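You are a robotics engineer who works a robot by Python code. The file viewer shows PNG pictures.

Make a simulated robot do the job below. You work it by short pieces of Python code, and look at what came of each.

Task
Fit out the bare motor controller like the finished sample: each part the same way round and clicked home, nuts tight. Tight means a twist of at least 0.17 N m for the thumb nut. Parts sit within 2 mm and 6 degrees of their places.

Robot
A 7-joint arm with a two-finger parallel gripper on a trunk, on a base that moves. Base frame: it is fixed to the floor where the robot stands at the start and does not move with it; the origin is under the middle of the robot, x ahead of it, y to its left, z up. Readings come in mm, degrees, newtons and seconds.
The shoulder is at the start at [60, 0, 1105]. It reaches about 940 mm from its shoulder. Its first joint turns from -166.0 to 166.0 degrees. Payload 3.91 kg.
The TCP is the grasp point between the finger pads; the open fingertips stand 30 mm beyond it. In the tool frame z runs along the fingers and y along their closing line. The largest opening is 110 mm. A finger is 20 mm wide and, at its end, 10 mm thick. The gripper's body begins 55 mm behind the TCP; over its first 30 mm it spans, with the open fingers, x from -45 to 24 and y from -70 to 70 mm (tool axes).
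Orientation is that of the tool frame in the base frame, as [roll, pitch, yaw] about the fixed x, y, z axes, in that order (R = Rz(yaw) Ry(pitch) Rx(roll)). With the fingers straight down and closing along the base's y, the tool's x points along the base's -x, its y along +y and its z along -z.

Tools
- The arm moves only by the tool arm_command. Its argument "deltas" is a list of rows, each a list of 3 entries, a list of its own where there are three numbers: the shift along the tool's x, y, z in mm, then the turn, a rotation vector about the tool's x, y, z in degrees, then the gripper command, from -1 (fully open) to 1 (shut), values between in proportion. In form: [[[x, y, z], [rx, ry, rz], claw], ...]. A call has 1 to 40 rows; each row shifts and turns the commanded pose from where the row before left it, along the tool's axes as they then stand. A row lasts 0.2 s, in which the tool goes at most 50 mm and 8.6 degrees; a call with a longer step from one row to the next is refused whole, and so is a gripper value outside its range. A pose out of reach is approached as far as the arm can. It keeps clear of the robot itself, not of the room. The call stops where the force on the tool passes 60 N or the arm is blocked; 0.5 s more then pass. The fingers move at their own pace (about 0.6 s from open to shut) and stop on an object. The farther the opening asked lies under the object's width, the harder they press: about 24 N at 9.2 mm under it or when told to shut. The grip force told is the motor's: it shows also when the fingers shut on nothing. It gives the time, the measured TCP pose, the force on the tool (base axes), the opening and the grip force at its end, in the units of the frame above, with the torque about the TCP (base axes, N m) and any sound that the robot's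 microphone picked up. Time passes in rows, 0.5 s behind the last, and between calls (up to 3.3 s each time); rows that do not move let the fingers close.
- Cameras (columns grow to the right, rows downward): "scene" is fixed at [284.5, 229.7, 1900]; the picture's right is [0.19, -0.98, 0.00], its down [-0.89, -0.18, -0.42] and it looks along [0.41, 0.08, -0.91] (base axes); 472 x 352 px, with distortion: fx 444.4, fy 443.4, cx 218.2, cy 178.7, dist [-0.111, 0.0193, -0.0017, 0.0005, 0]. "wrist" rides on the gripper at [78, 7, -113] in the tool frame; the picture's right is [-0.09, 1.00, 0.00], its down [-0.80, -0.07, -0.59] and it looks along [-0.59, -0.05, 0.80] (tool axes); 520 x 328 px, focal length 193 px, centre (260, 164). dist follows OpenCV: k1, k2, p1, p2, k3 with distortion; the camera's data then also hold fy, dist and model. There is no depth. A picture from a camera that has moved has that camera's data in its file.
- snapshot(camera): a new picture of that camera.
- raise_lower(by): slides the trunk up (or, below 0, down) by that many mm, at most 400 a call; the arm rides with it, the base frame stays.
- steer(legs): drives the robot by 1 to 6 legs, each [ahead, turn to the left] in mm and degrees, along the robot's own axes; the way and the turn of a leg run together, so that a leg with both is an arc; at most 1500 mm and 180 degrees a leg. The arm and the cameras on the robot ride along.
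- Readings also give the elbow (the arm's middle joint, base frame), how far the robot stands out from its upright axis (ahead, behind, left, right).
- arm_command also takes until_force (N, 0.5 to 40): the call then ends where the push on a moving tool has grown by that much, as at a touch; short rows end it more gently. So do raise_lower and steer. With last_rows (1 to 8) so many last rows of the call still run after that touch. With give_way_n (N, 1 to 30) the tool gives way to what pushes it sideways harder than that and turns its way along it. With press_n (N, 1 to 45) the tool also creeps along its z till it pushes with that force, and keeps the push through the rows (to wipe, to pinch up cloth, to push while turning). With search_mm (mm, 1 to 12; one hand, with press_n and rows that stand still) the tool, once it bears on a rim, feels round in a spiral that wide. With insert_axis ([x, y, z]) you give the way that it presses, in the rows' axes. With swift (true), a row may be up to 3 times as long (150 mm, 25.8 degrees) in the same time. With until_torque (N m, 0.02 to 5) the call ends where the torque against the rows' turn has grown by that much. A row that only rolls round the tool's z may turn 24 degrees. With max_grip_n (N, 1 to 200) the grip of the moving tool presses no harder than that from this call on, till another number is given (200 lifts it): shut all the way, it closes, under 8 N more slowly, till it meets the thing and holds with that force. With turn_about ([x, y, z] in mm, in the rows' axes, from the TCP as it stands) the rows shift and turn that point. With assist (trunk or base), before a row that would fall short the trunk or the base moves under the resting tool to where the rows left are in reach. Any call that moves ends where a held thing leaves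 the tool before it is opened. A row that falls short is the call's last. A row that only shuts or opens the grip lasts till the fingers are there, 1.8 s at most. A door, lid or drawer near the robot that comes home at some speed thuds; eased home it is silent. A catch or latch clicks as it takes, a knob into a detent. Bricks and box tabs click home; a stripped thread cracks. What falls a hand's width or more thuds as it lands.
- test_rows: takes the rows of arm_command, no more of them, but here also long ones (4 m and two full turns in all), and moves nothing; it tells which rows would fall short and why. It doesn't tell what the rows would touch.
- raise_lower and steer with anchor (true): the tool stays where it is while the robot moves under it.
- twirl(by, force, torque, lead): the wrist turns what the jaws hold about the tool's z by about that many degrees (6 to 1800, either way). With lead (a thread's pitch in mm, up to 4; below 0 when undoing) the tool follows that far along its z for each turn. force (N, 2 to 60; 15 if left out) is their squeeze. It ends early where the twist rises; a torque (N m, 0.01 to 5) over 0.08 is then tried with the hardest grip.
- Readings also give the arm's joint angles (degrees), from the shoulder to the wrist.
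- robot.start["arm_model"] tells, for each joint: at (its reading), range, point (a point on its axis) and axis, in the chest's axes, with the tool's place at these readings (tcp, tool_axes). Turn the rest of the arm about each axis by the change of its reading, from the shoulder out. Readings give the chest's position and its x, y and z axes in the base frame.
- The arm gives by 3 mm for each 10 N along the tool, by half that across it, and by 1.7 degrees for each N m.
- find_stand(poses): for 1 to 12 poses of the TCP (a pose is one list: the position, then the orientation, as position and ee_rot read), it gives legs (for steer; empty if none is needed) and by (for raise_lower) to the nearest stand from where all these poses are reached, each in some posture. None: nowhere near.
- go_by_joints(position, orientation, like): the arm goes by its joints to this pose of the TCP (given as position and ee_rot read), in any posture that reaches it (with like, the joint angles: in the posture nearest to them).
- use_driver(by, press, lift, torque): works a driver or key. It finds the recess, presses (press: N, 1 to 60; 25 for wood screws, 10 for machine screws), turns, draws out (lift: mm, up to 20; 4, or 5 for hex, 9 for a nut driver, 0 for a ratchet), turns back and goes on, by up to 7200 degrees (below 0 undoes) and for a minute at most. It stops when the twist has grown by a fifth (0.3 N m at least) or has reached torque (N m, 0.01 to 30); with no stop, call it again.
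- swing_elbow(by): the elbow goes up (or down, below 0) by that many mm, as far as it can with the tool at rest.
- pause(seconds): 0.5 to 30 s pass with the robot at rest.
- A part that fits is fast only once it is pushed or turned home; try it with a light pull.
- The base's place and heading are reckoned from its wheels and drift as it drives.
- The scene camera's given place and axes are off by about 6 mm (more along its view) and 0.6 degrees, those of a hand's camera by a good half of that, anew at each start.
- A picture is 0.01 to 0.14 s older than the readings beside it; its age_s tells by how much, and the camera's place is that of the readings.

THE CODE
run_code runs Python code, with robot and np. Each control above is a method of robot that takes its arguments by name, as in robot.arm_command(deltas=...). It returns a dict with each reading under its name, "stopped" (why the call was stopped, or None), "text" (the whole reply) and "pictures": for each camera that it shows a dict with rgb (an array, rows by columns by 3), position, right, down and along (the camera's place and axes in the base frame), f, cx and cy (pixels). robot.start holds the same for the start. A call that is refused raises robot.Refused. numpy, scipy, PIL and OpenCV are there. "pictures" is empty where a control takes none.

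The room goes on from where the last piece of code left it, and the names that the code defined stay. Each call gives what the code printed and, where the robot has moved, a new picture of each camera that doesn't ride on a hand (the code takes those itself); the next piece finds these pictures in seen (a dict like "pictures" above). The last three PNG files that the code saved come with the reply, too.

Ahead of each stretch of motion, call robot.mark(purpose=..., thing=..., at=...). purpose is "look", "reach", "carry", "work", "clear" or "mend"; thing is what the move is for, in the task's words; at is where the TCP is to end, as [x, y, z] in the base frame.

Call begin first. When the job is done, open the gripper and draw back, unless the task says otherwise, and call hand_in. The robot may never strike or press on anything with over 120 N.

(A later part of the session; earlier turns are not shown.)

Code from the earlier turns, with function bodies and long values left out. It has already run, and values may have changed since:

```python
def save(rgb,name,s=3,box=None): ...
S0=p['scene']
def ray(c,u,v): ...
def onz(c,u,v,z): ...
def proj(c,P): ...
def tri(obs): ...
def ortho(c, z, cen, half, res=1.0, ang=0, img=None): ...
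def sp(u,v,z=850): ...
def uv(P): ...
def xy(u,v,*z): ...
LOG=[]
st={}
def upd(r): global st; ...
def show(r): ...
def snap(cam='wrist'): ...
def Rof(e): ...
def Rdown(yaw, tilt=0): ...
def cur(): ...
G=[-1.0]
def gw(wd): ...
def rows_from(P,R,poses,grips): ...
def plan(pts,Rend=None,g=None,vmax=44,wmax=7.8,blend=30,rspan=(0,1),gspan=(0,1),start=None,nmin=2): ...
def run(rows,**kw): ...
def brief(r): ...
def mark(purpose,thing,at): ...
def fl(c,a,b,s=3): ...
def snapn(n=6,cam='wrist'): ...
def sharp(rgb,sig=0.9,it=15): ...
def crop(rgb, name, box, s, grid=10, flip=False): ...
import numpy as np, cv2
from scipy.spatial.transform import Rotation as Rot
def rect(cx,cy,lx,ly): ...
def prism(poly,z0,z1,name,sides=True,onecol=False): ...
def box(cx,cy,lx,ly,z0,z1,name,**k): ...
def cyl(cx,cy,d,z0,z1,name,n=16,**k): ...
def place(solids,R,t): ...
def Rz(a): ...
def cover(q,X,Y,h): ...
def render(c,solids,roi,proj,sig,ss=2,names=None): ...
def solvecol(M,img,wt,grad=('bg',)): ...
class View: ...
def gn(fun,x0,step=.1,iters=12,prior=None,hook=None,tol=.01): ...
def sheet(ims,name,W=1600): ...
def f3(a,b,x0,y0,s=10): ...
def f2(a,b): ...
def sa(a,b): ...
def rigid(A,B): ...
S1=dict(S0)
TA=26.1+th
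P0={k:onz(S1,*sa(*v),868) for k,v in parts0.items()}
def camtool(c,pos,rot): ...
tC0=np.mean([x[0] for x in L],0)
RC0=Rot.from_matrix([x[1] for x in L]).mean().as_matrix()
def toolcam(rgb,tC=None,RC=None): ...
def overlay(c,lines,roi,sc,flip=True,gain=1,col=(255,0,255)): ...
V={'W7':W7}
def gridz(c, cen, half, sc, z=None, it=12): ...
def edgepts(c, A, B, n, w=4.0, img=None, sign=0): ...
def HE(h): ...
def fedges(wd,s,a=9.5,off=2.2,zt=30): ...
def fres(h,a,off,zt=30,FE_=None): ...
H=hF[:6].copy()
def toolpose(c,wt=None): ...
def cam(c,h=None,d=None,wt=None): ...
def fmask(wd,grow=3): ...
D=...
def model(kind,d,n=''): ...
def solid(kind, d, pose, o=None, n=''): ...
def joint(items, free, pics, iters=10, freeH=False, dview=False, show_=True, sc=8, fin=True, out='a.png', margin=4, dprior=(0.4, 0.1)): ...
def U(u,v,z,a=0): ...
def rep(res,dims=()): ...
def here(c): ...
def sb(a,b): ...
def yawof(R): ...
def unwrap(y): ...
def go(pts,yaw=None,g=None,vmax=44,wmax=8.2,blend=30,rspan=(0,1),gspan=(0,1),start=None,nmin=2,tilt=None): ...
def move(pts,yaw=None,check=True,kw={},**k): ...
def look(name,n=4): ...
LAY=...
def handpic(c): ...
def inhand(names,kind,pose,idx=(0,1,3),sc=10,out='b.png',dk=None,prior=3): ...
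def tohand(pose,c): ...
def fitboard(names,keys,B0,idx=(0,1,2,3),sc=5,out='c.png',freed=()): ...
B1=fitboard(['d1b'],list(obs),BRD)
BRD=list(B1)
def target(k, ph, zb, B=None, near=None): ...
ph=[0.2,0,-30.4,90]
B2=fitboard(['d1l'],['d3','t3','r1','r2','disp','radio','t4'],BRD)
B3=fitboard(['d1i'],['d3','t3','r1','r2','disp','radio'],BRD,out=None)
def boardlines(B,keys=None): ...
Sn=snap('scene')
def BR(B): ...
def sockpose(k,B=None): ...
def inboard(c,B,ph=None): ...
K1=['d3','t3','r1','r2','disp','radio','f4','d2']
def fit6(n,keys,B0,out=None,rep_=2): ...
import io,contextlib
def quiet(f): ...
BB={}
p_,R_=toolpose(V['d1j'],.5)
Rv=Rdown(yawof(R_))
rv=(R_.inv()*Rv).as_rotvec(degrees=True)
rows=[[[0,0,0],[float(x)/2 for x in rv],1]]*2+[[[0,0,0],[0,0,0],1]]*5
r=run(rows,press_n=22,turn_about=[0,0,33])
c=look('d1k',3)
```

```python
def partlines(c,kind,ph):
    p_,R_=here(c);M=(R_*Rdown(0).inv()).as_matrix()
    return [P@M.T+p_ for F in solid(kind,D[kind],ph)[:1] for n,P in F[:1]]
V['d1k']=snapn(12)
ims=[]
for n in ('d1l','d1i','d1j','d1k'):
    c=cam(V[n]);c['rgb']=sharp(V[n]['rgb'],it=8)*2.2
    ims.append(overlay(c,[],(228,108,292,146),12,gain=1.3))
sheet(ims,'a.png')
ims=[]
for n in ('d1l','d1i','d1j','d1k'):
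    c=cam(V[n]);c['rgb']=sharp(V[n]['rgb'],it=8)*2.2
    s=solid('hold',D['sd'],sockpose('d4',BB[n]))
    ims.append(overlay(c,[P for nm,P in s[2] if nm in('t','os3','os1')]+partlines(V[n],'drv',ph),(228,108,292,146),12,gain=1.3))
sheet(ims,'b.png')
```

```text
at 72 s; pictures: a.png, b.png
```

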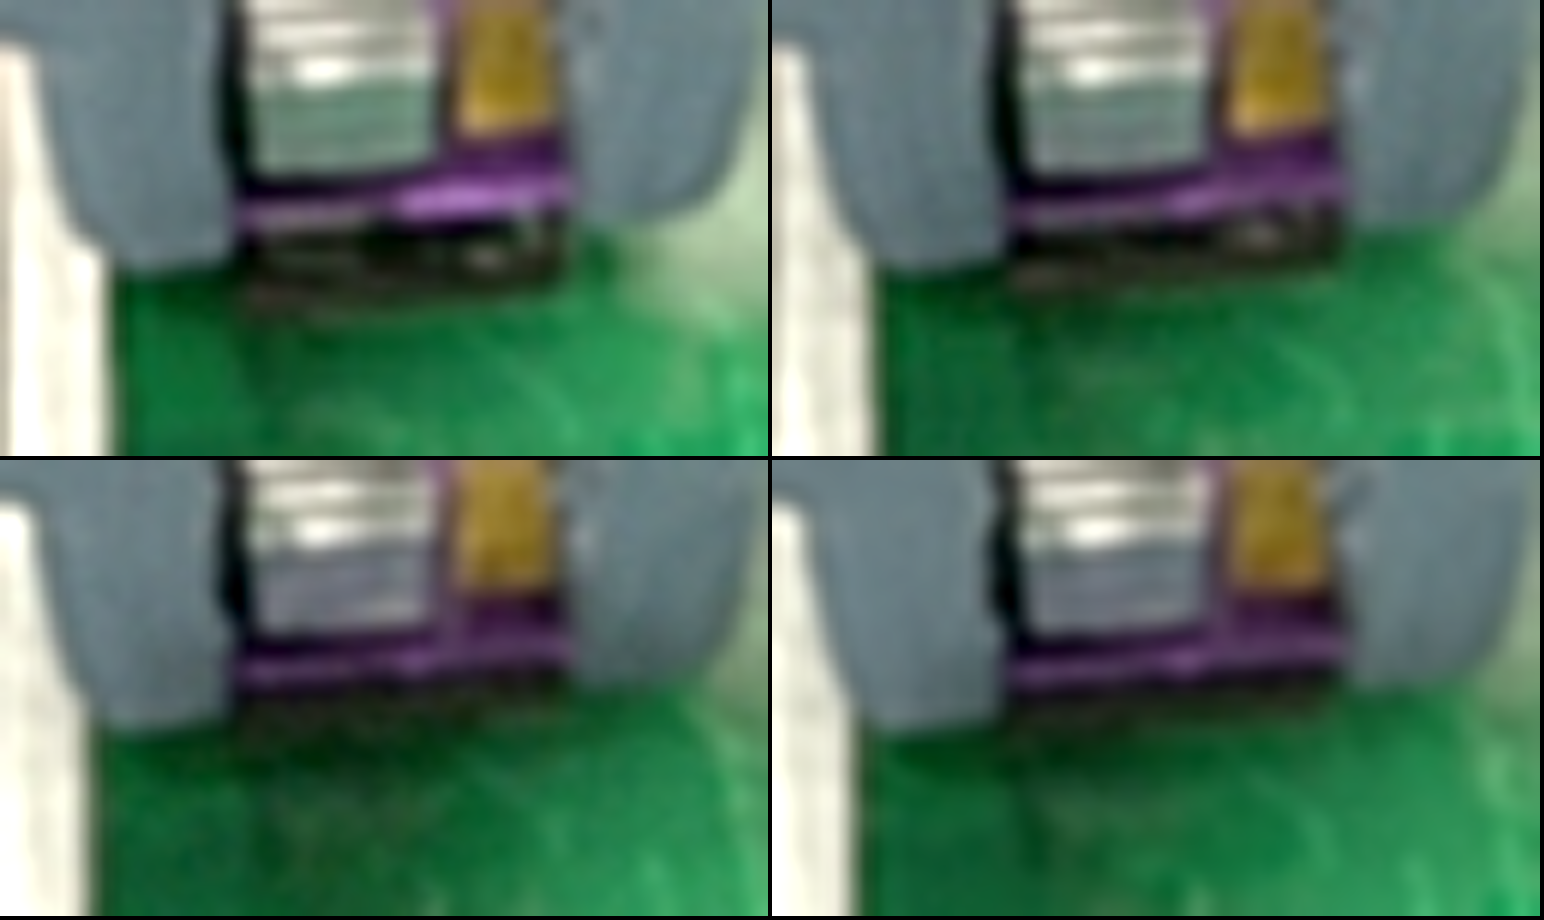

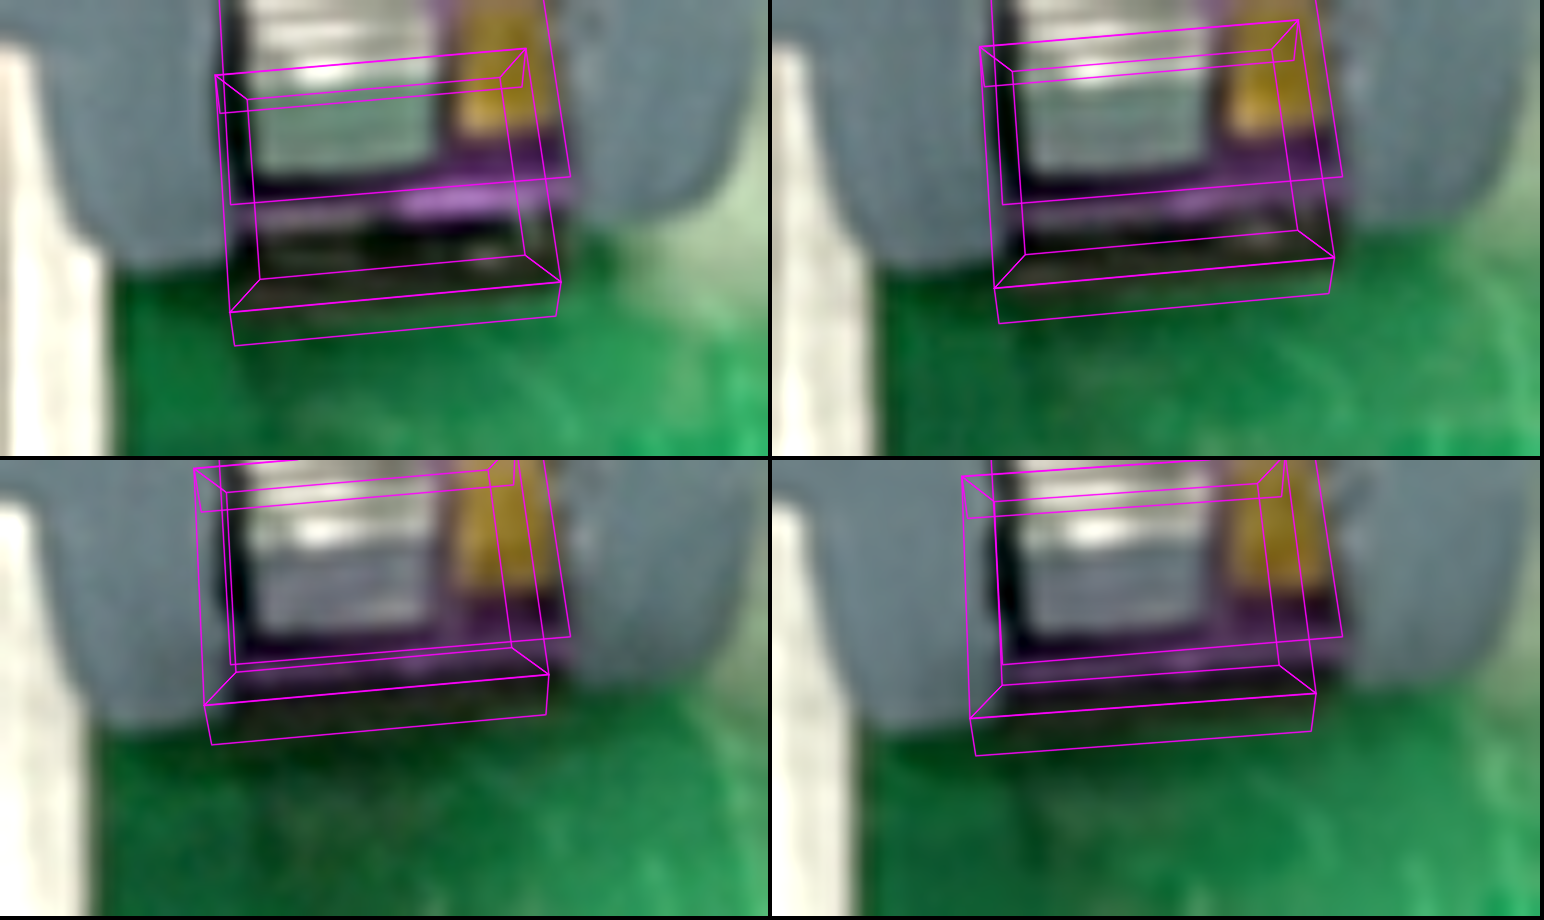

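```python
def row(x=0,y=0,z=0,g=None,rv=(0,0,0)): return [[float(x),float(y),float(z)],[float(a) for a in rv],float(G[0] if g is None else g)]
mark('mend','driver module',here(V['d1k'])[0]+[0,0,15])
r=run([row(z=-3.3),row(z=-3.3)]); brief(r)
c=look('d1m',2); BB['d1m']=fit6('d1m',K1,BB['d1k']); print('part in board',inboard(c,BB['d1m'],ph))
r=run([row(g=gw(29)),row(z=-7,g=gw(29)),row(z=-9,y=1.5,g=gw(29)),row(z=-5,y=1.5,g=gw(29))]); brief(r)
c=look('d1n',6); BB['d1n']=fit6('d1n',K1,BB['d1m']); print('tip in board',inboard(c,BB['d1n'],[0,0,-30]))
cc=cam(c);cc['rgb']=sharp(c['rgb'],it=8)*1.6
sheet([overlay(cc,[],(220,90,300,160),10,gain=1.2)],'a.png')
```

```text
t 72.5 p [779.9, -42.0, 901.3] rot [179.8, -0.1, 115.6] F [1.0, -0.8, 7.1] M [0.08, -0.23, -0.18] w 21.9 gf 23.9 | stop: None | snd: None
d1m tool [ 686.  -375.8  901.6] yaw -89.95 lean [0.23 0.13] read-cam [-1.1  0.8 -0.3]
board ['d1m'] [ 634.6 -315.4  862.2] [ 634.65 -315.37  862.24] ang -0.65 sd [0.01 0.02 0.05 0.02 0.05 0.05] rms 5.8 ['d3', 't3', 'r1', 'r2', 'disp', 'radio', 'f4', 'd2']
part in board (array([60.11, 52.2 ,  7.73]), 'yaw', np.float64(-89.3), 'lean', array([-0.8 , -0.16]))
t 75.1 p [782.0, -38.7, 918.6] rot [-179.6, -0.1, 116.0] F [-0.3, -0.3, -0.2] M [-0.01, 0.01, -0.01] w 29.1 gf 0.0 | stop: None | snd: None
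d1n tool [ 688.9 -374.1  919.3] yaw -89.58 lean [-0.5   0.04] read-cam [-0.9  1.2 -0.7]
board ['d1n'] [ 634.6 -315.7  861.2] [ 634.55 -315.68  861.21] ang -0.89 sd [0.02 0.02 0.06 0.02 0.06 0.06] rms 5.8 ['d3', 't3', 'r1', 'r2', 'disp', 'radio', 'f4', 'd2']
tip in board (array([57.7 , 54.74, 28.06]), 'yaw', np.float64(-88.68), 'lean', array([-0.86,  0.16]))
at 75 s; pictures: scene, a.png
```

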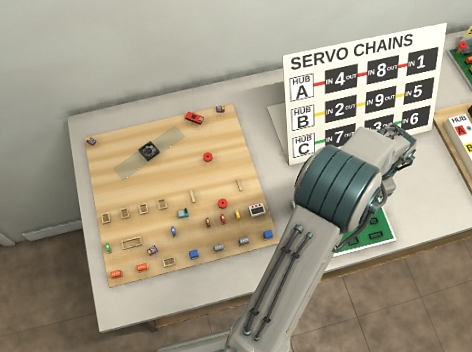

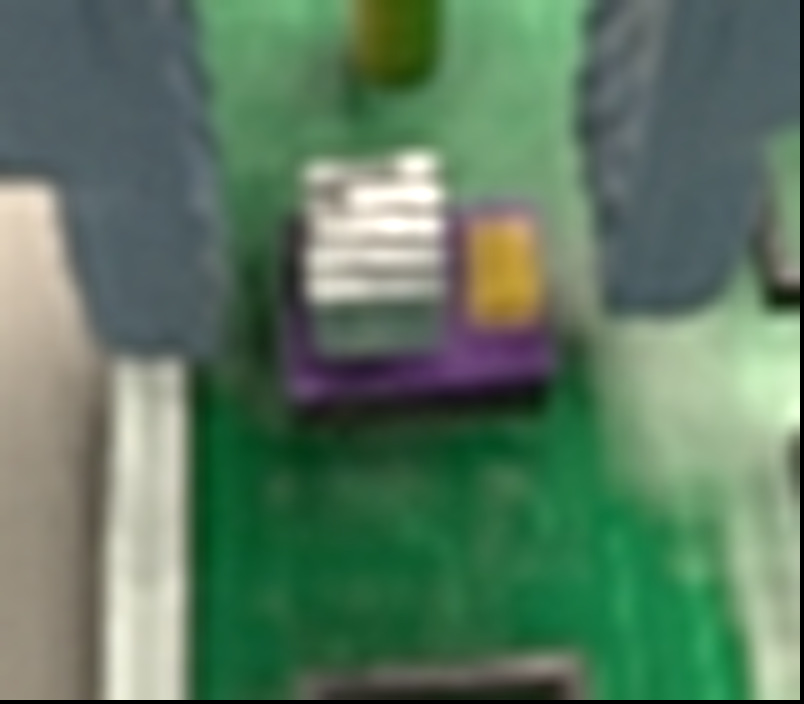

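```python
B=BB['d1n'];s=sockpose('d4',B);s[2]+=7
r_=joint(dict(p=('drv','drv',s,['d1n'])),[('p',i,3) for i in (0,1,3)],V,sc=10,margin=2);q=BR(B).T@(np.array(r_['poses']['p'][:3])-np.array(B[:3]));print('part in board (z assumed)',q.round(2),r_['poses']['p'][3]-B[3])
p_,R_=here(V['d1n']); T=np.array(B[:3])+BR(B)@np.array([60,55.5,28+30]); d=R_.inv().apply(T-p_);print(d)
mark('work','driver module',T-[0,0,6])
r=run([row(d[0],d[1],0,g=1),row(g=1)]); brief(r)
r=run([row(g=1)]*10,press_n=24); show(r)
c=look('d1o',3); BB['d1o']=fit6('d1o',K1,BB['d1n']); print('tip in board',inboard(c,BB['d1o'],[0,0,-30]))
cc=cam(c);cc['rgb']=sharp(c['rgb'],it=8)*1.6
sheet([overlay(cc,[],(220,90,300,160),10,gain=1.2)],'b.png')
```

```text
part in board (z assumed) [60.75 53.02  6.98] -1.171440929258587
[-1.87137836  0.7957099   0.03465788]
t 75.6 p [783.6, -41.3, 918.8] rot [-179.6, -0.1, 116.0] F [0.6, -0.2, -0.3] M [-0.01, 0.01, 0.0] w 0.3 gf 18.5 | stop: None | snd: None
clock: 77.8
position: [784.8, -40.1, 915.1]
ee_rot: [-179.9, 0.1, 116.0]
force: [-1.6, 1.4, 23.2]
mean force: [-1.75, 0.78, 19.54]
moment: [0.06, 0.07, 0.0]
gripper_width: 0.3
finger_force: 18.7
joint angles: [40.9, 45.9, -14.0, 91.7, 14.2, 44.3, 28.2]
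elbow: [560.3, 109.7, 1342.2]
joints allow a turn about the tool's z of: [170.0, -250.0]
trunk travel left (down, up): [-551.0, 59.0]
robot x, y, heading: [219.6, 173.0, 25.2]
stands out: [472.0, 250.0, 258.0, 493.0]
chest position: [220.0, 172.8, 1105.7]
chest axes: [[0.9036, 0.4284, 0.0012], [-0.4284, 0.9036, -0.0014], [-0.0017, 0.0007, 1.0]]
heard: snap
d1o tool [ 690.2 -375.9  915.6] yaw -89.51 lean [-0.11 -0.05] read-cam [-0.1  1.  -0.5]
board ['d1o'] [ 635.4 -315.   861.3] [ 635.42 -315.03  861.26] ang -0.7 sd [0.02 0.02 0.06 0.02 0.05 0.06] rms 5.7 ['d3', 't3', 'r1', 'r2', 'disp', 'radio', 'f4', 'd2']
tip in board (array([60.62, 55.39, 23.5 ]), 'yaw', np.float64(-88.8), 'lean', array([-0.95,  0.02]))
at 78 s; pictures: scene, a.png, b.png
```

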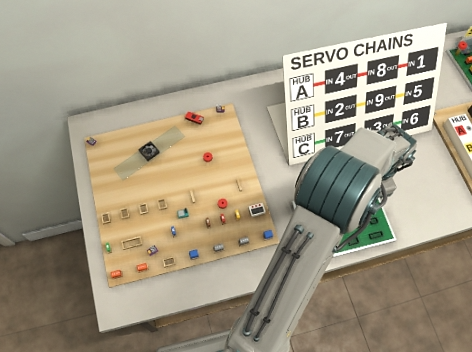

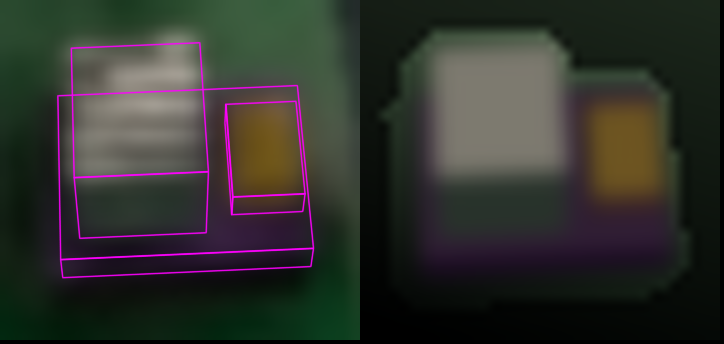

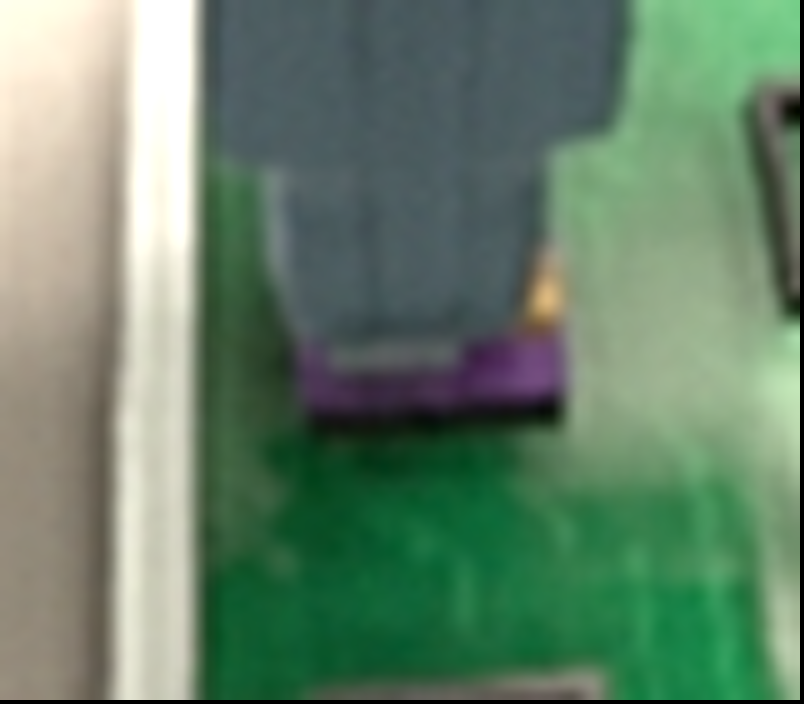

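```python
PICS=dict(V);PICS['S1']=S1
def scenefit(k,kind,z,angs,pic='S1'):
    best=[]
    for a in angs:
        pose=[*P0[k][:2],z,TA+a]
        r_=joint(dict(p=(kind,kind,pose,[pic])),[('p',0,4),('p',1,4),('p',3,25)],PICS,show_=False,margin=2,iters=8)
        best.append((r_['rms'],r_['poses']['p']))
    best.sort(key=lambda x:x[0]);print(k,[(round(a,1),uv(b[:2]).tolist(),round(b[3]-TA)) for a,b in best[:2]]);return best[0][1]
ims=[ortho(S1,866,P0[k],(30,30),.15,TA) for k in ('dNear','dFL','dFR','mcu','fan','o1','o2','g1','g2')]
sheet(ims,'a.png')
PP={}
PP['dNear']=scenefit('dNear','drv',861,[-50,-70]);PP['dFL']=scenefit('dFL','drv',861,[-140,-160]);PP['dFR']=scenefit('dFR','drv',861,[60,80,100]);PP['mcu']=scenefit('mcu','mcu',861,[140,160])
ct=toolcam(None,*HE(H))
def onx(u,v,x):
    o,d=ray(ct,u,v);return np.round(o+d*(x-o[0])/d[0],1)
for q in [(340,600),(302,462),(228,452),(115,20),(885,565),(917,415),(998,395),(1035,210),(1110,10)]: print(q,onx(519-(200+q[0]/10-.5),327-(140+q[1]/10-.5),9.5))
```

```text
dNear [(np.float64(7.2), [677.9, 158.5], -74), (np.float64(7.4), [677.9, 158.4], -75)]
dFL [(np.float64(6.4), [1016.0, 257.6], -140), (np.float64(6.4), [1016.0, 258.0], -142)]
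dFR [(np.float64(7.3), [1023.9, -104.8], 81), (np.float64(7.3), [1024.4, -104.4], 76)]
mcu [(np.float64(7.6), [1016.4, -27.1], 141), (np.float64(7.8), [1016.1, -27.0], 141)]
(340, 600) [ 9.5 20.8 22.8]
(302, 462) [ 9.5 21.   2.3]
(228, 452) [ 9.5 25.6  0.3]
(115, 20) [  9.5  24.6 -40.7]
(885, 565) [  9.5 -20.6  24.5]
(917, 415) [  9.5 -20.2   2.5]
(998, 395) [  9.5 -25.5   0.7]
(1035, 210) [  9.5 -24.3 -19.7]
(1110, 10) [  9.5 -25.1 -36.5]
at 78 s; pictures: a.png
```

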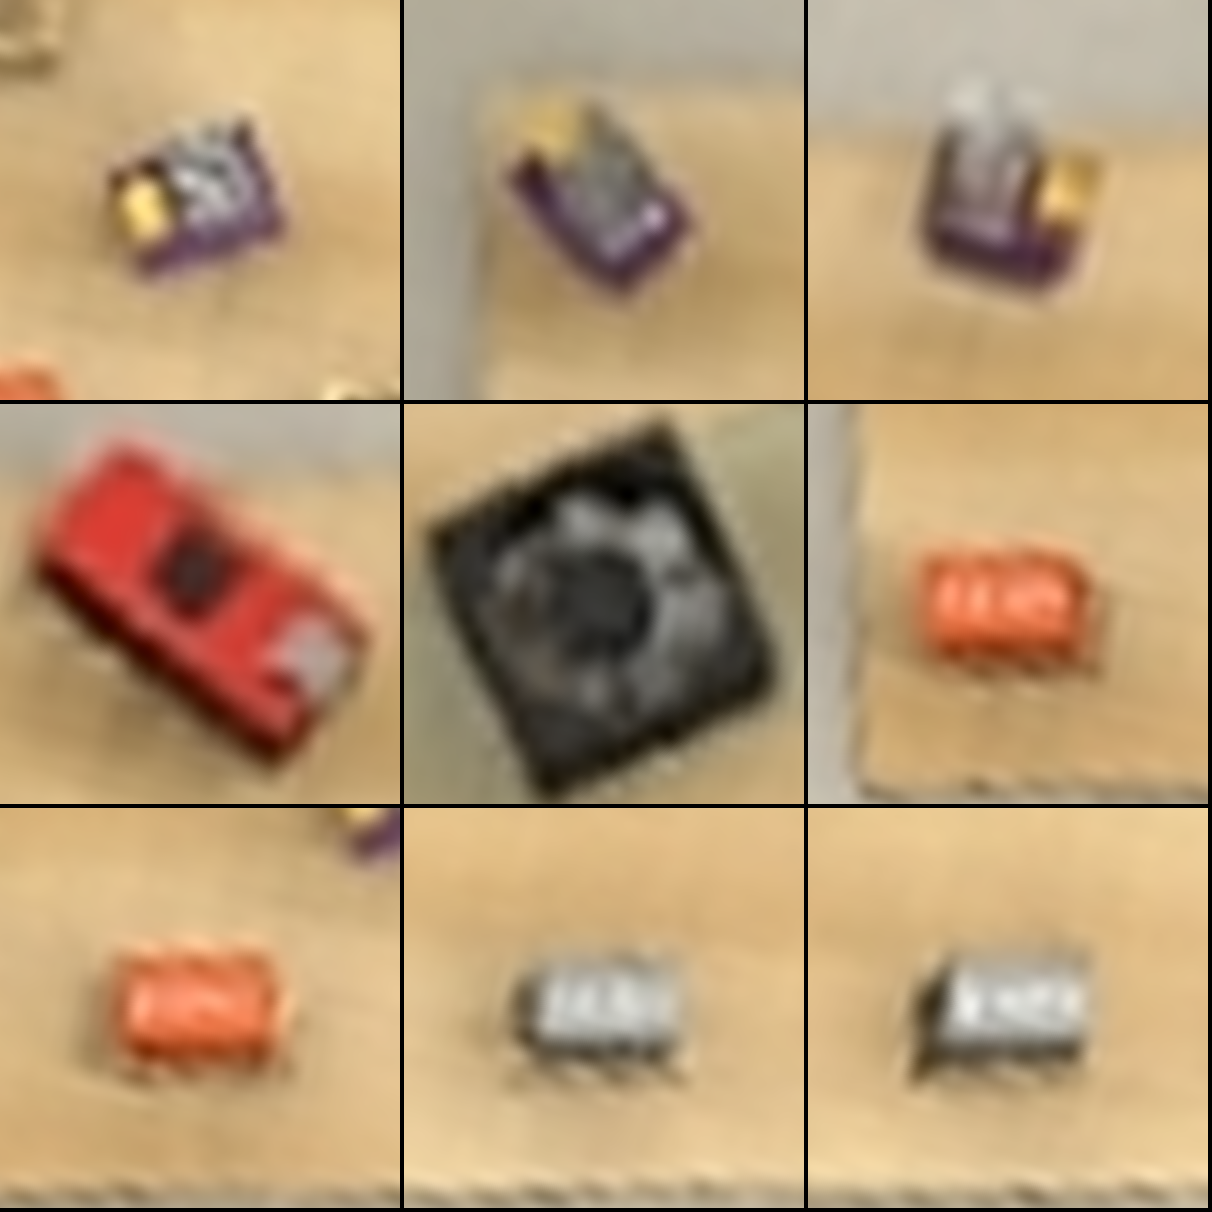

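```python
KF=dict(P=None,R=None,vp=np.ones(3),vr=.02,Pa=None)
def rawpose(c):
    Rg=np.stack([c['right'],c['down'],c['along']],1); R=Rot.from_matrix(Rg@RC0.T); p_=np.array(c['position'])-R.apply(tC0)
    return (p_+c['tcp'])/2, R*Rot.from_rotvec(.5*(R.inv()*Rof(c['rot'])).as_rotvec())
_toolpose_old=toolpose
def toolpose(c,wt=None):
    if 'P' in c: return c['P'],c['R']
    return _toolpose_old(c,wt)
COMP=np.array([.15,.15,.3])
def kf_update(r,rows,contact):
    c=snap();c['tcp']=np.array(r['position'],float);c['rot']=np.array(r['ee_rot'],float);pm,Rm=rawpose(c);F=np.array(r['force'],float);load=np.linalg.norm(F)>2.5
    P,R=KF['P'],KF['R'];L=0;A=0
    for d,rv,g in rows:
        P=P+R.apply(d);R=R*Rot.from_rotvec(rv,degrees=True);L+=np.linalg.norm(d);A+=np.linalg.norm(rv)
    vp=KF['vp']+(.15+.002*L)**2;vr=KF['vr']+(.02+.0003*L+.0003*A)**2
    if contact or r['stopped']: vp=vp+np.array([.3,.3,400])
    if r['stopped'] and not contact: vp=vp+1e4;vr+=100
    pc=pm-(COMP*F if load else 0)
    k=vp/(vp+(.45 if L>2 or contact else 4));inn=pc-P;P=P+k*inn;vp=vp*(1-k)
    rv=(R.inv()*Rm).as_rotvec(degrees=True)
    if not load and L+A>2: kr=vr/(vr+.03);R=R*Rot.from_rotvec(kr*rv,degrees=True);vr*=1-kr
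    KF.update(P=P,R=R,vp=vp,vr=vr,Pa=P+(COMP*F if load else 0),Ra=Rm if load else R,inn=inn,inr=rv)
def run(rows,**kw):
    for i in range(0,len(rows),40):
        r=upd(robot.arm_command(deltas=rows[i:i+40],**kw)); G[0]=rows[i:i+40][-1][2]
        kf_update(r,rows[i:i+40],'press_n' in kw or ('until_force' in kw and bool(r['stopped'])))
        if r['stopped']: break
    return r
def brief(r):
    print('t',r['clock'],'uv',uv(KF['Pa']),'yaw',round(unwrap(yawof(KF['R']))-TA,1),'F',r['force'],'M',r['moment'],'w',r['gripper_width'],'gf',r['finger_force'],'inn',np.round(KF['inn'],1),np.round(KF['inr'],1),'| stop:',r['stopped'],'| heard:',[l for l in r['text'].split('\n') if l.startswith('heard')])
def look(name,n=4):
    V[name]=c=snapn(n); c['P']=KF['Pa'].copy(); c['R']=KF['Ra']; return c
_go=go
def go(pts,yaw=None,start=None,**k): return _go(pts,yaw,start=start or (KF['P'],KF['R']),**k)
# start the filter from the last, unloaded readings
Rs_=Rot.concatenate([rawpose(V[n])[1] for n in ('d1n','d1o')]).mean()
pm=rawpose(V['d1o'])[0];KF.update(P=pm-COMP*np.array(st['force']),R=Rs_,vp=np.array([.5,.5,2]),vr=.03,Pa=pm,Ra=Rs_)
pd=PP['dNear'];yw=TA-70
T=np.array([pd[0],pd[1],930])+Rz(yw)@[3.8,0,0]
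mark('reach','driver module',np.r_[T[:2],897])
p_=KF['P']
r=move([np.r_[p_[:2],965],np.r_[T[:2],955],T],yw,g=gw(30),blend=[30,30],gspan=(.1,1),rspan=(.08,.95))
c=look('d2h',5);save(c['rgb'][::-1,::-1],'w.png',4,(70,120,450,328))
r_=joint(dict(p=('drv','drv',list(pd),['d2h'])),[('p',0,4),('p',1,4),('p',3,20)],V,sc=12,margin=3);rep(r_)
```

```text
t 81.5 uv [680.  156.2 926.4] yaw -70.2 F [-0.1, -0.1, -0.1] M [-0.03, -0.02, -0.01] w 30.0 gf 0.0 inn [ 0.2  1.9 -4. ] [0.1 0.1 0.3] | stop: None | heard: []
p [682.6 157.8 861. ] ang -70.9 [] sd [0.08, 0.08, 0.0, 0.57]
rms 6.45 h [-3.64  0.38  4.18 -0.23 -0.22 -0.1 ]
at 81 s; pictures: scene, w.png, a.png
```

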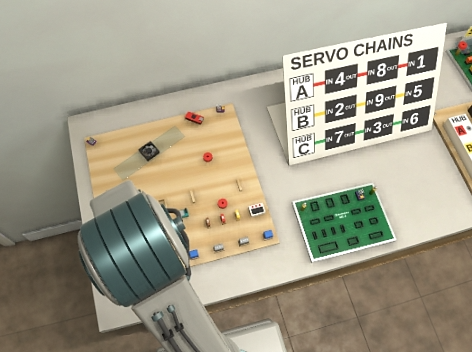

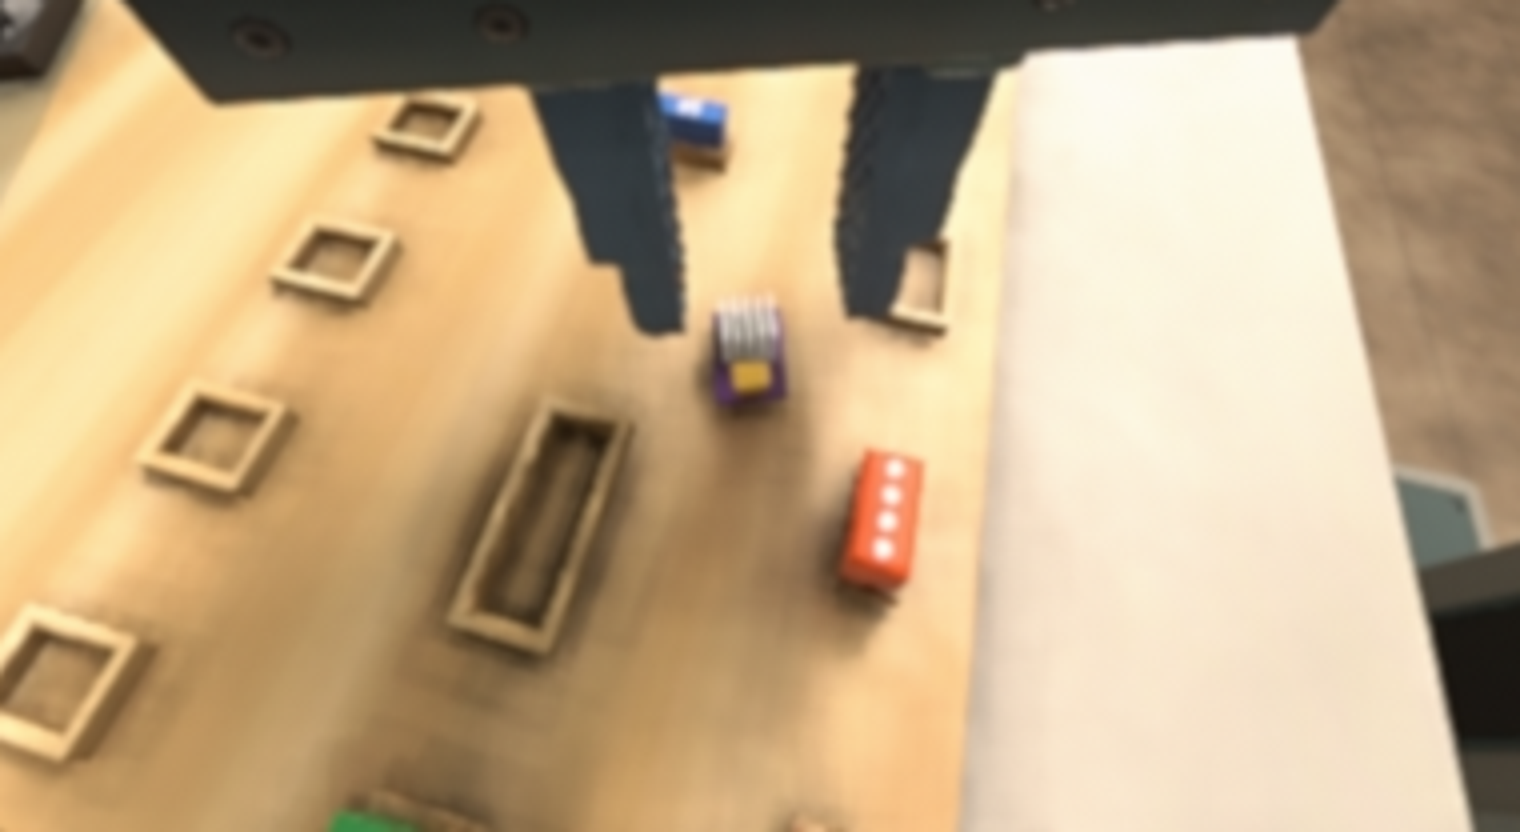

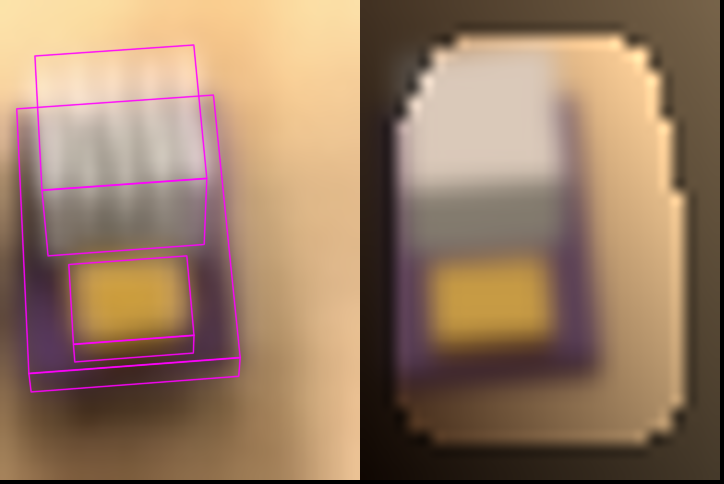

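```python
COMP=np.array([.15,.15,.46])
def locate(n,kind,pose,idx=(0,1,3),sc=12,out='a.png',margin=3,dk=None):
    for i in range(2):
        r_=joint(dict(p=(kind,dk or kind,list(pose),[n] if isinstance(n,str) else n)),[('p',i,15 if i==3 else 4) for i in idx],V,sc=sc,margin=margin,show_=i==1,out=out);pose=r_['poses']['p']
    print('located',kind,uv(pose[:3]),'ang',round(pose[3]-TA,1),'sd',[float(r_['sd'][('p',i)]) for i in idx],'rms',round(r_['rms'],1));return pose
pd=locate('d2h','drv',r_['poses']['p'])
yw=unwrap(pd[3]);T=np.array([pd[0],pd[1],896.8])+Rz(yw)@[2,0,0]
mark('reach','driver module',T)
r=move([T+[0,0,16],T],yw,g=gw(22),vmax=16,rspan=(0,.5),blend=8)
c=look('d2g',5); pd2=locate('d2g','drv',pd,out='b.png'); print(np.round(tohand(pd2,c),2))
save(sharp(c['rgb'],it=6)[::-1,::-1],'w.png',10,(200,150,320,230))
```

```text
located drv [682.9 157.9 861. ] ang -69.9 sd [0.09, 0.08, 0.59] rms 7.4
t 82.4 uv [684.  155.2 896.9] yaw -70.1 F [0.6, 0.6, -0.1] M [-0.03, 0.02, 0.0] w 22.0 gf 0.1 inn [ 1.4 -1.2  0.3] [0.2 0.1 0.3] | stop: None | heard: []
located drv [682.9 158.2 861. ] ang -71.8 sd [0.08, 0.08, 0.43] rms 6.8
[-3.160e+00  2.000e-02 -3.593e+01 -1.770e+00]
at 82 s; pictures: scene, a.png, b.png, w.png
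```

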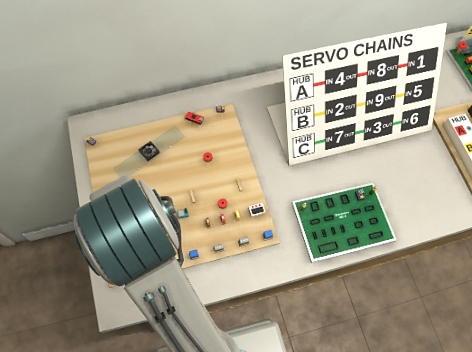

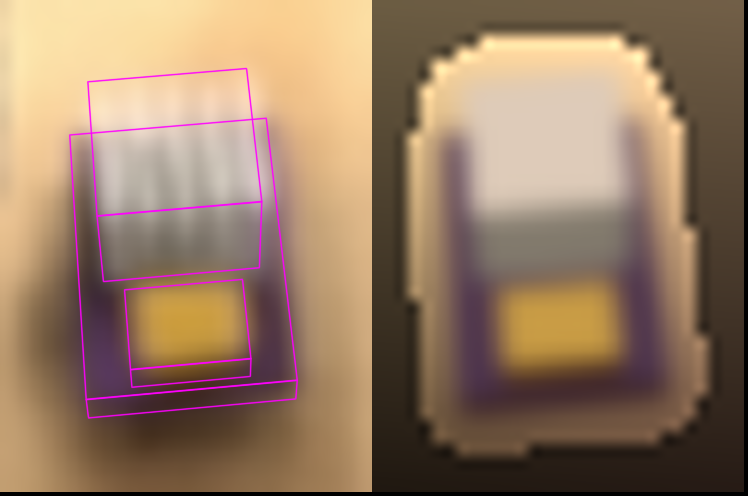

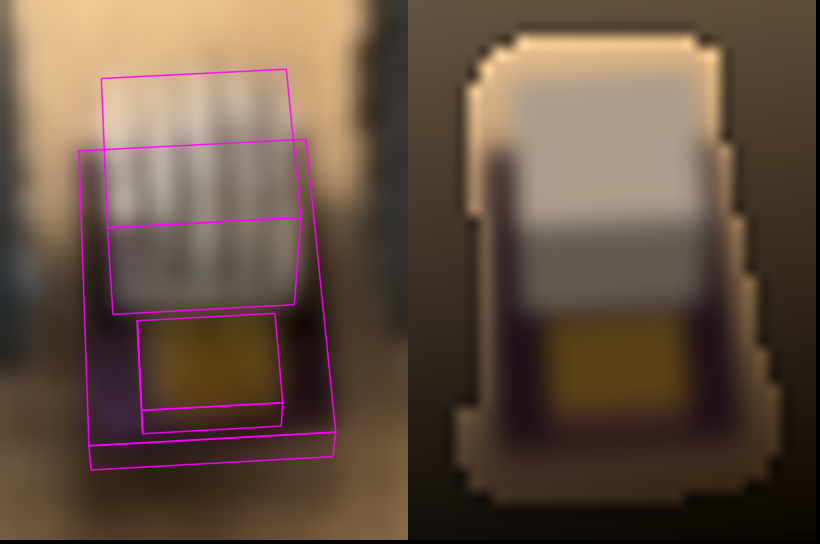

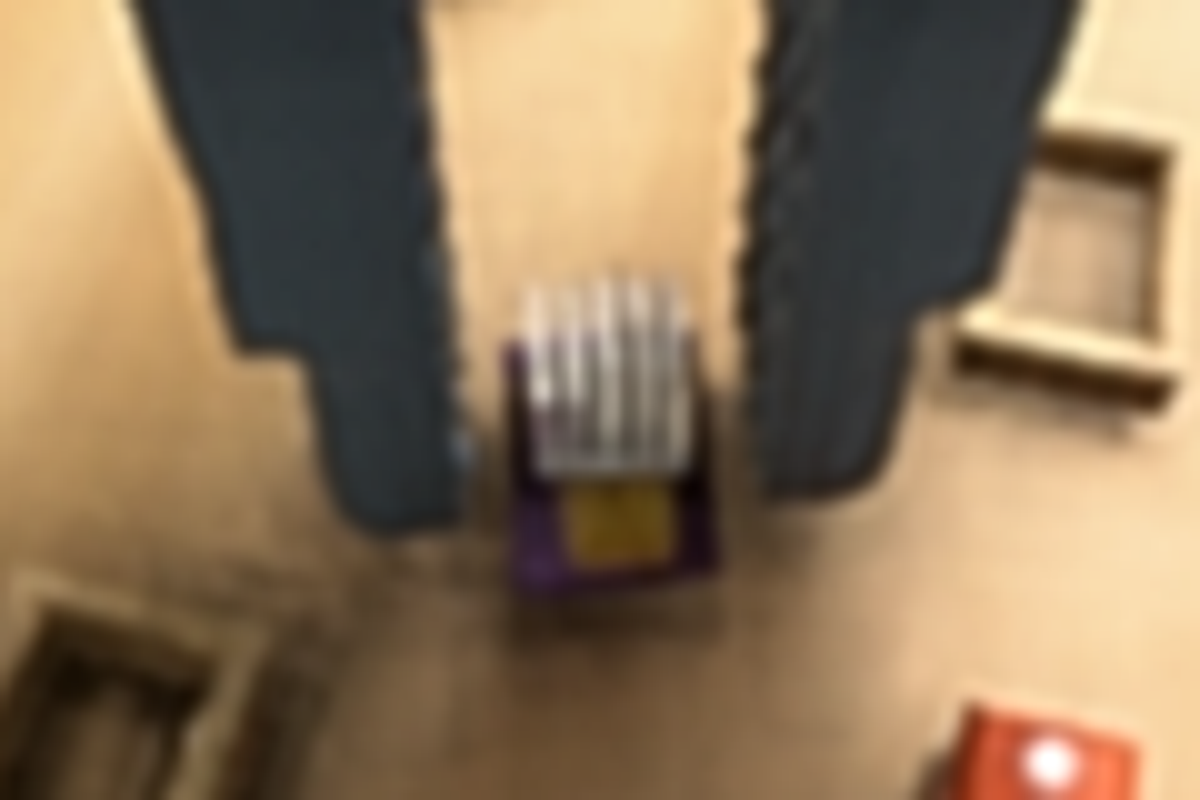

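```python
r=run([row(g=1)]); brief(r)
c=look('d2c',6)
items=dict(a=('drv','drv',[*xy(799.6,65.1),861,TA+190.3],['d1h']),b=('drv','drv',[*xy(799.3,64.9),861,TA+190.3],['d1g']),c=('drv','drv',list(pd),['d2h']),d=('drv','drv',list(pd2),['d2g']),e=('drv','drv',list(pd2),['d2c']))
free=[(k,i,3) for k in items for i in (0,1,3)]+[('drv',d_,1.5) for d_ in D['drv'] if d_!='ly']
r4=joint(items,free,V,iters=12,sc=7,margin=2);rep(r4,('drv',))
print(np.round(tohand(r4['poses']['d'],V['d2g']),2),np.round(tohand(r4['poses']['e'],V['d2c']),2))
save(sharp(c['rgb'],it=6)[::-1,::-1],'w.png',10,(200,150,320,230))
```

```text
t 83.0 uv [684.  155.2 896.9] yaw -70.1 F [-0.5, -0.8, -0.1] M [0.0, 0.03, 0.02] w 11.0 gf 23.9 inn [ 0.7  0.4 -0.3] [ 0.   0.1 -0.3] | stop: None | heard: []
a [800.2  65.2 861. ] ang 190.4 [] sd [0.11, 0.16, 0.0, 0.57]
b [800.  65. 861.] ang 189.6 [] sd [0.11, 0.17, 0.0, 0.51]
c [682.5 158.8 861. ] ang -70.4 [] sd [0.11, 0.12, 0.0, 0.47]
d [682.6 158.8 861. ] ang -71.3 [] sd [0.13, 0.15, 0.0, 0.5]
e [683.9 158.3 861. ] ang -65.8 [] sd [0.18, 0.25, 0.0, 1.26]
drv {'lx': (16.4, 0.13), 'ly': (22.0, 0.0), 't': (4.2, 0.31), 'sx': (12.6, 0.1), 'sy': (10.5, 0.11), 'sh': (12.2, 0.17), 'so': (4.2, 0.08), 'px': (8.4, 0.16), 'py': (6.3, 0.11), 'ph': (4.2, 0.21), 'po': (-6.6, 0.07)}
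rms 6.56 h [-3.64  0.38  4.18 -0.23 -0.22 -0.1 ] 
[-3.780e+00 -1.000e-02 -3.593e+01 -1.220e+00] [ -2.93   0.98 -35.91   4.24]
at 83 s; pictures: scene, a.png, w.png
```

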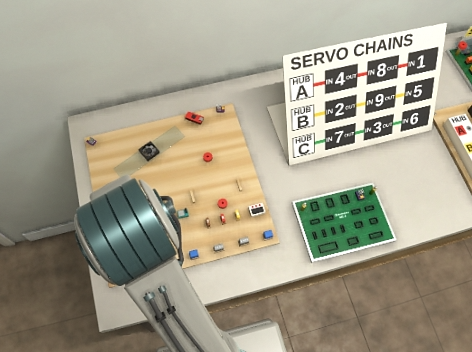

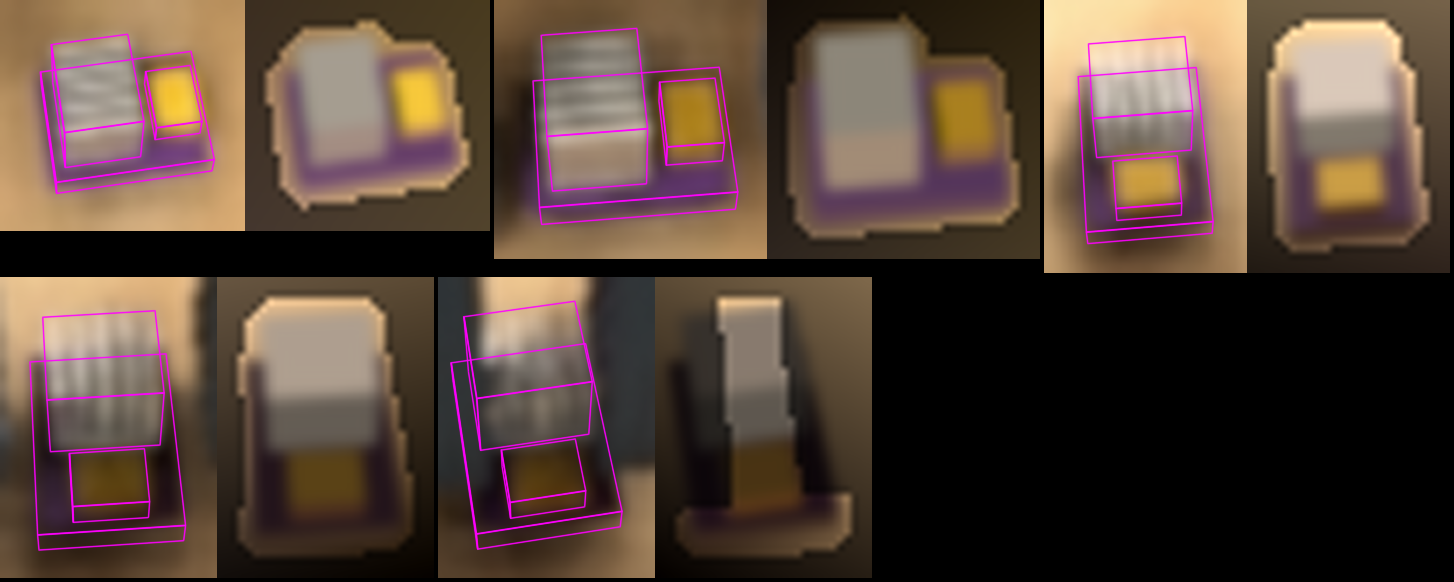

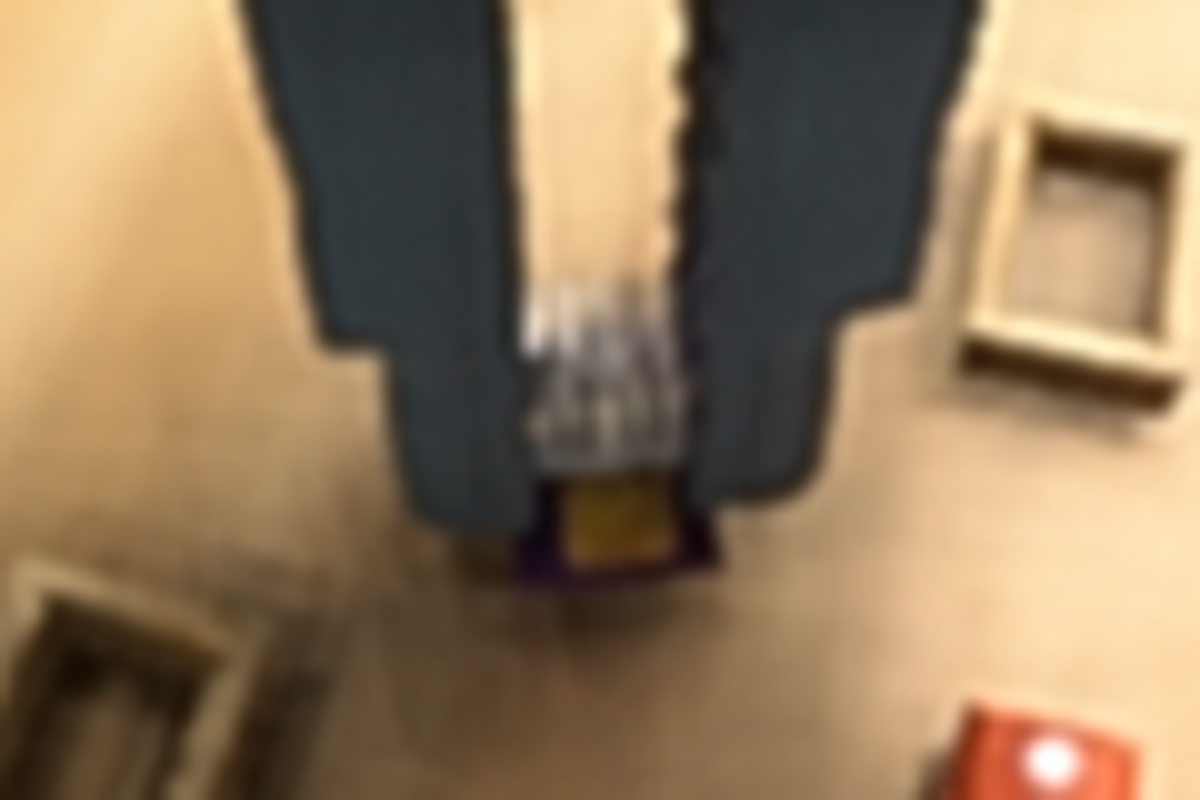

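```python
BRD=[*xy(635,-315.3),860.8,TA-1.1]
def carry(k,ph,thing,near,zc=965,gap=14,z0=None):
    T,yw=target(k,ph,BRD[2]+6+gap,near=TA+near);p_=KF['P']
    mark('carry',thing,T-[0,0,gap])
    return move([np.r_[p_[:2],zc],np.r_[T[:2],zc],T],yw,blend=[35,30],rspan=(.06,.93))
ph=[-3.2,0,-35.9,0]
r=carry('d3',ph,'driver module',0)
c=look('d2b',6);save(c['rgb'][::-1,::-1],'w.png',4,(70,120,450,328))
K2=['d1','d2','t1','t2','t3','t4','f2','f3','f4','r1','r2']
B=fitboard(['d2b'],K2,BRD,out=None);B=fitboard(['d2b'],K2,B,out=None);print(inboard(c,B,ph))
B6=fit6('d2b',K2,B,out='a.png');print(np.round(B6[4:],2),inboard(c,B6,ph))
```

```text
t 86.6 uv [ 692.3 -336.2  915.8] yaw -1.1 F [-0.3, -0.2, -1.0] M [-0.01, 0.02, -0.01] w 11.0 gf 24.4 inn [ 0.4  0.5 -1.1] [-0.   0.1  0.1] | stop: None | heard: []
board ['d2b'] [ 636.1 -313.5  858.6] [ 636.1  -313.53  858.61] ang -0.78 sd [0.02 0.01 0.04 0.02] rms 5.4 ['d1', 'd2', 't1', 't2', 't3', 't4', 'f2', 'f3', 'f4', 'r1', 'r2']
board ['d2b'] [ 636.7 -313.3  858.1] [ 636.65 -313.31  858.11] ang -0.86 sd [0.02 0.02 0.05 0.02] rms 5.6 ['d1', 'd2', 't1', 't2', 't3', 't4', 'f2', 'f3', 'f4', 'r1', 'r2']
(array([22.  , 52.74, 21.76]), 'yaw', np.float64(-0.28), 'lean', array([-0.03, -0.03]))
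board ['d2b'] [ 636.8 -313.1  858.2] [ 636.8  -313.06  858.22] ang -0.97 sd [0.02 0.02 0.04 0.02 0.08 0.06] rms 5.5 ['d1', 'd2', 't1', 't2', 't3', 't4', 'f2', 'f3', 'f4', 'r1', 'r2']
[-0.22 -1.48] (array([22.7 , 52.56, 21.27]), 'yaw', np.float64(-0.17), 'lean', array([-1.51,  0.18]))
at 87 s; pictures: scene, w.png, a.png
```

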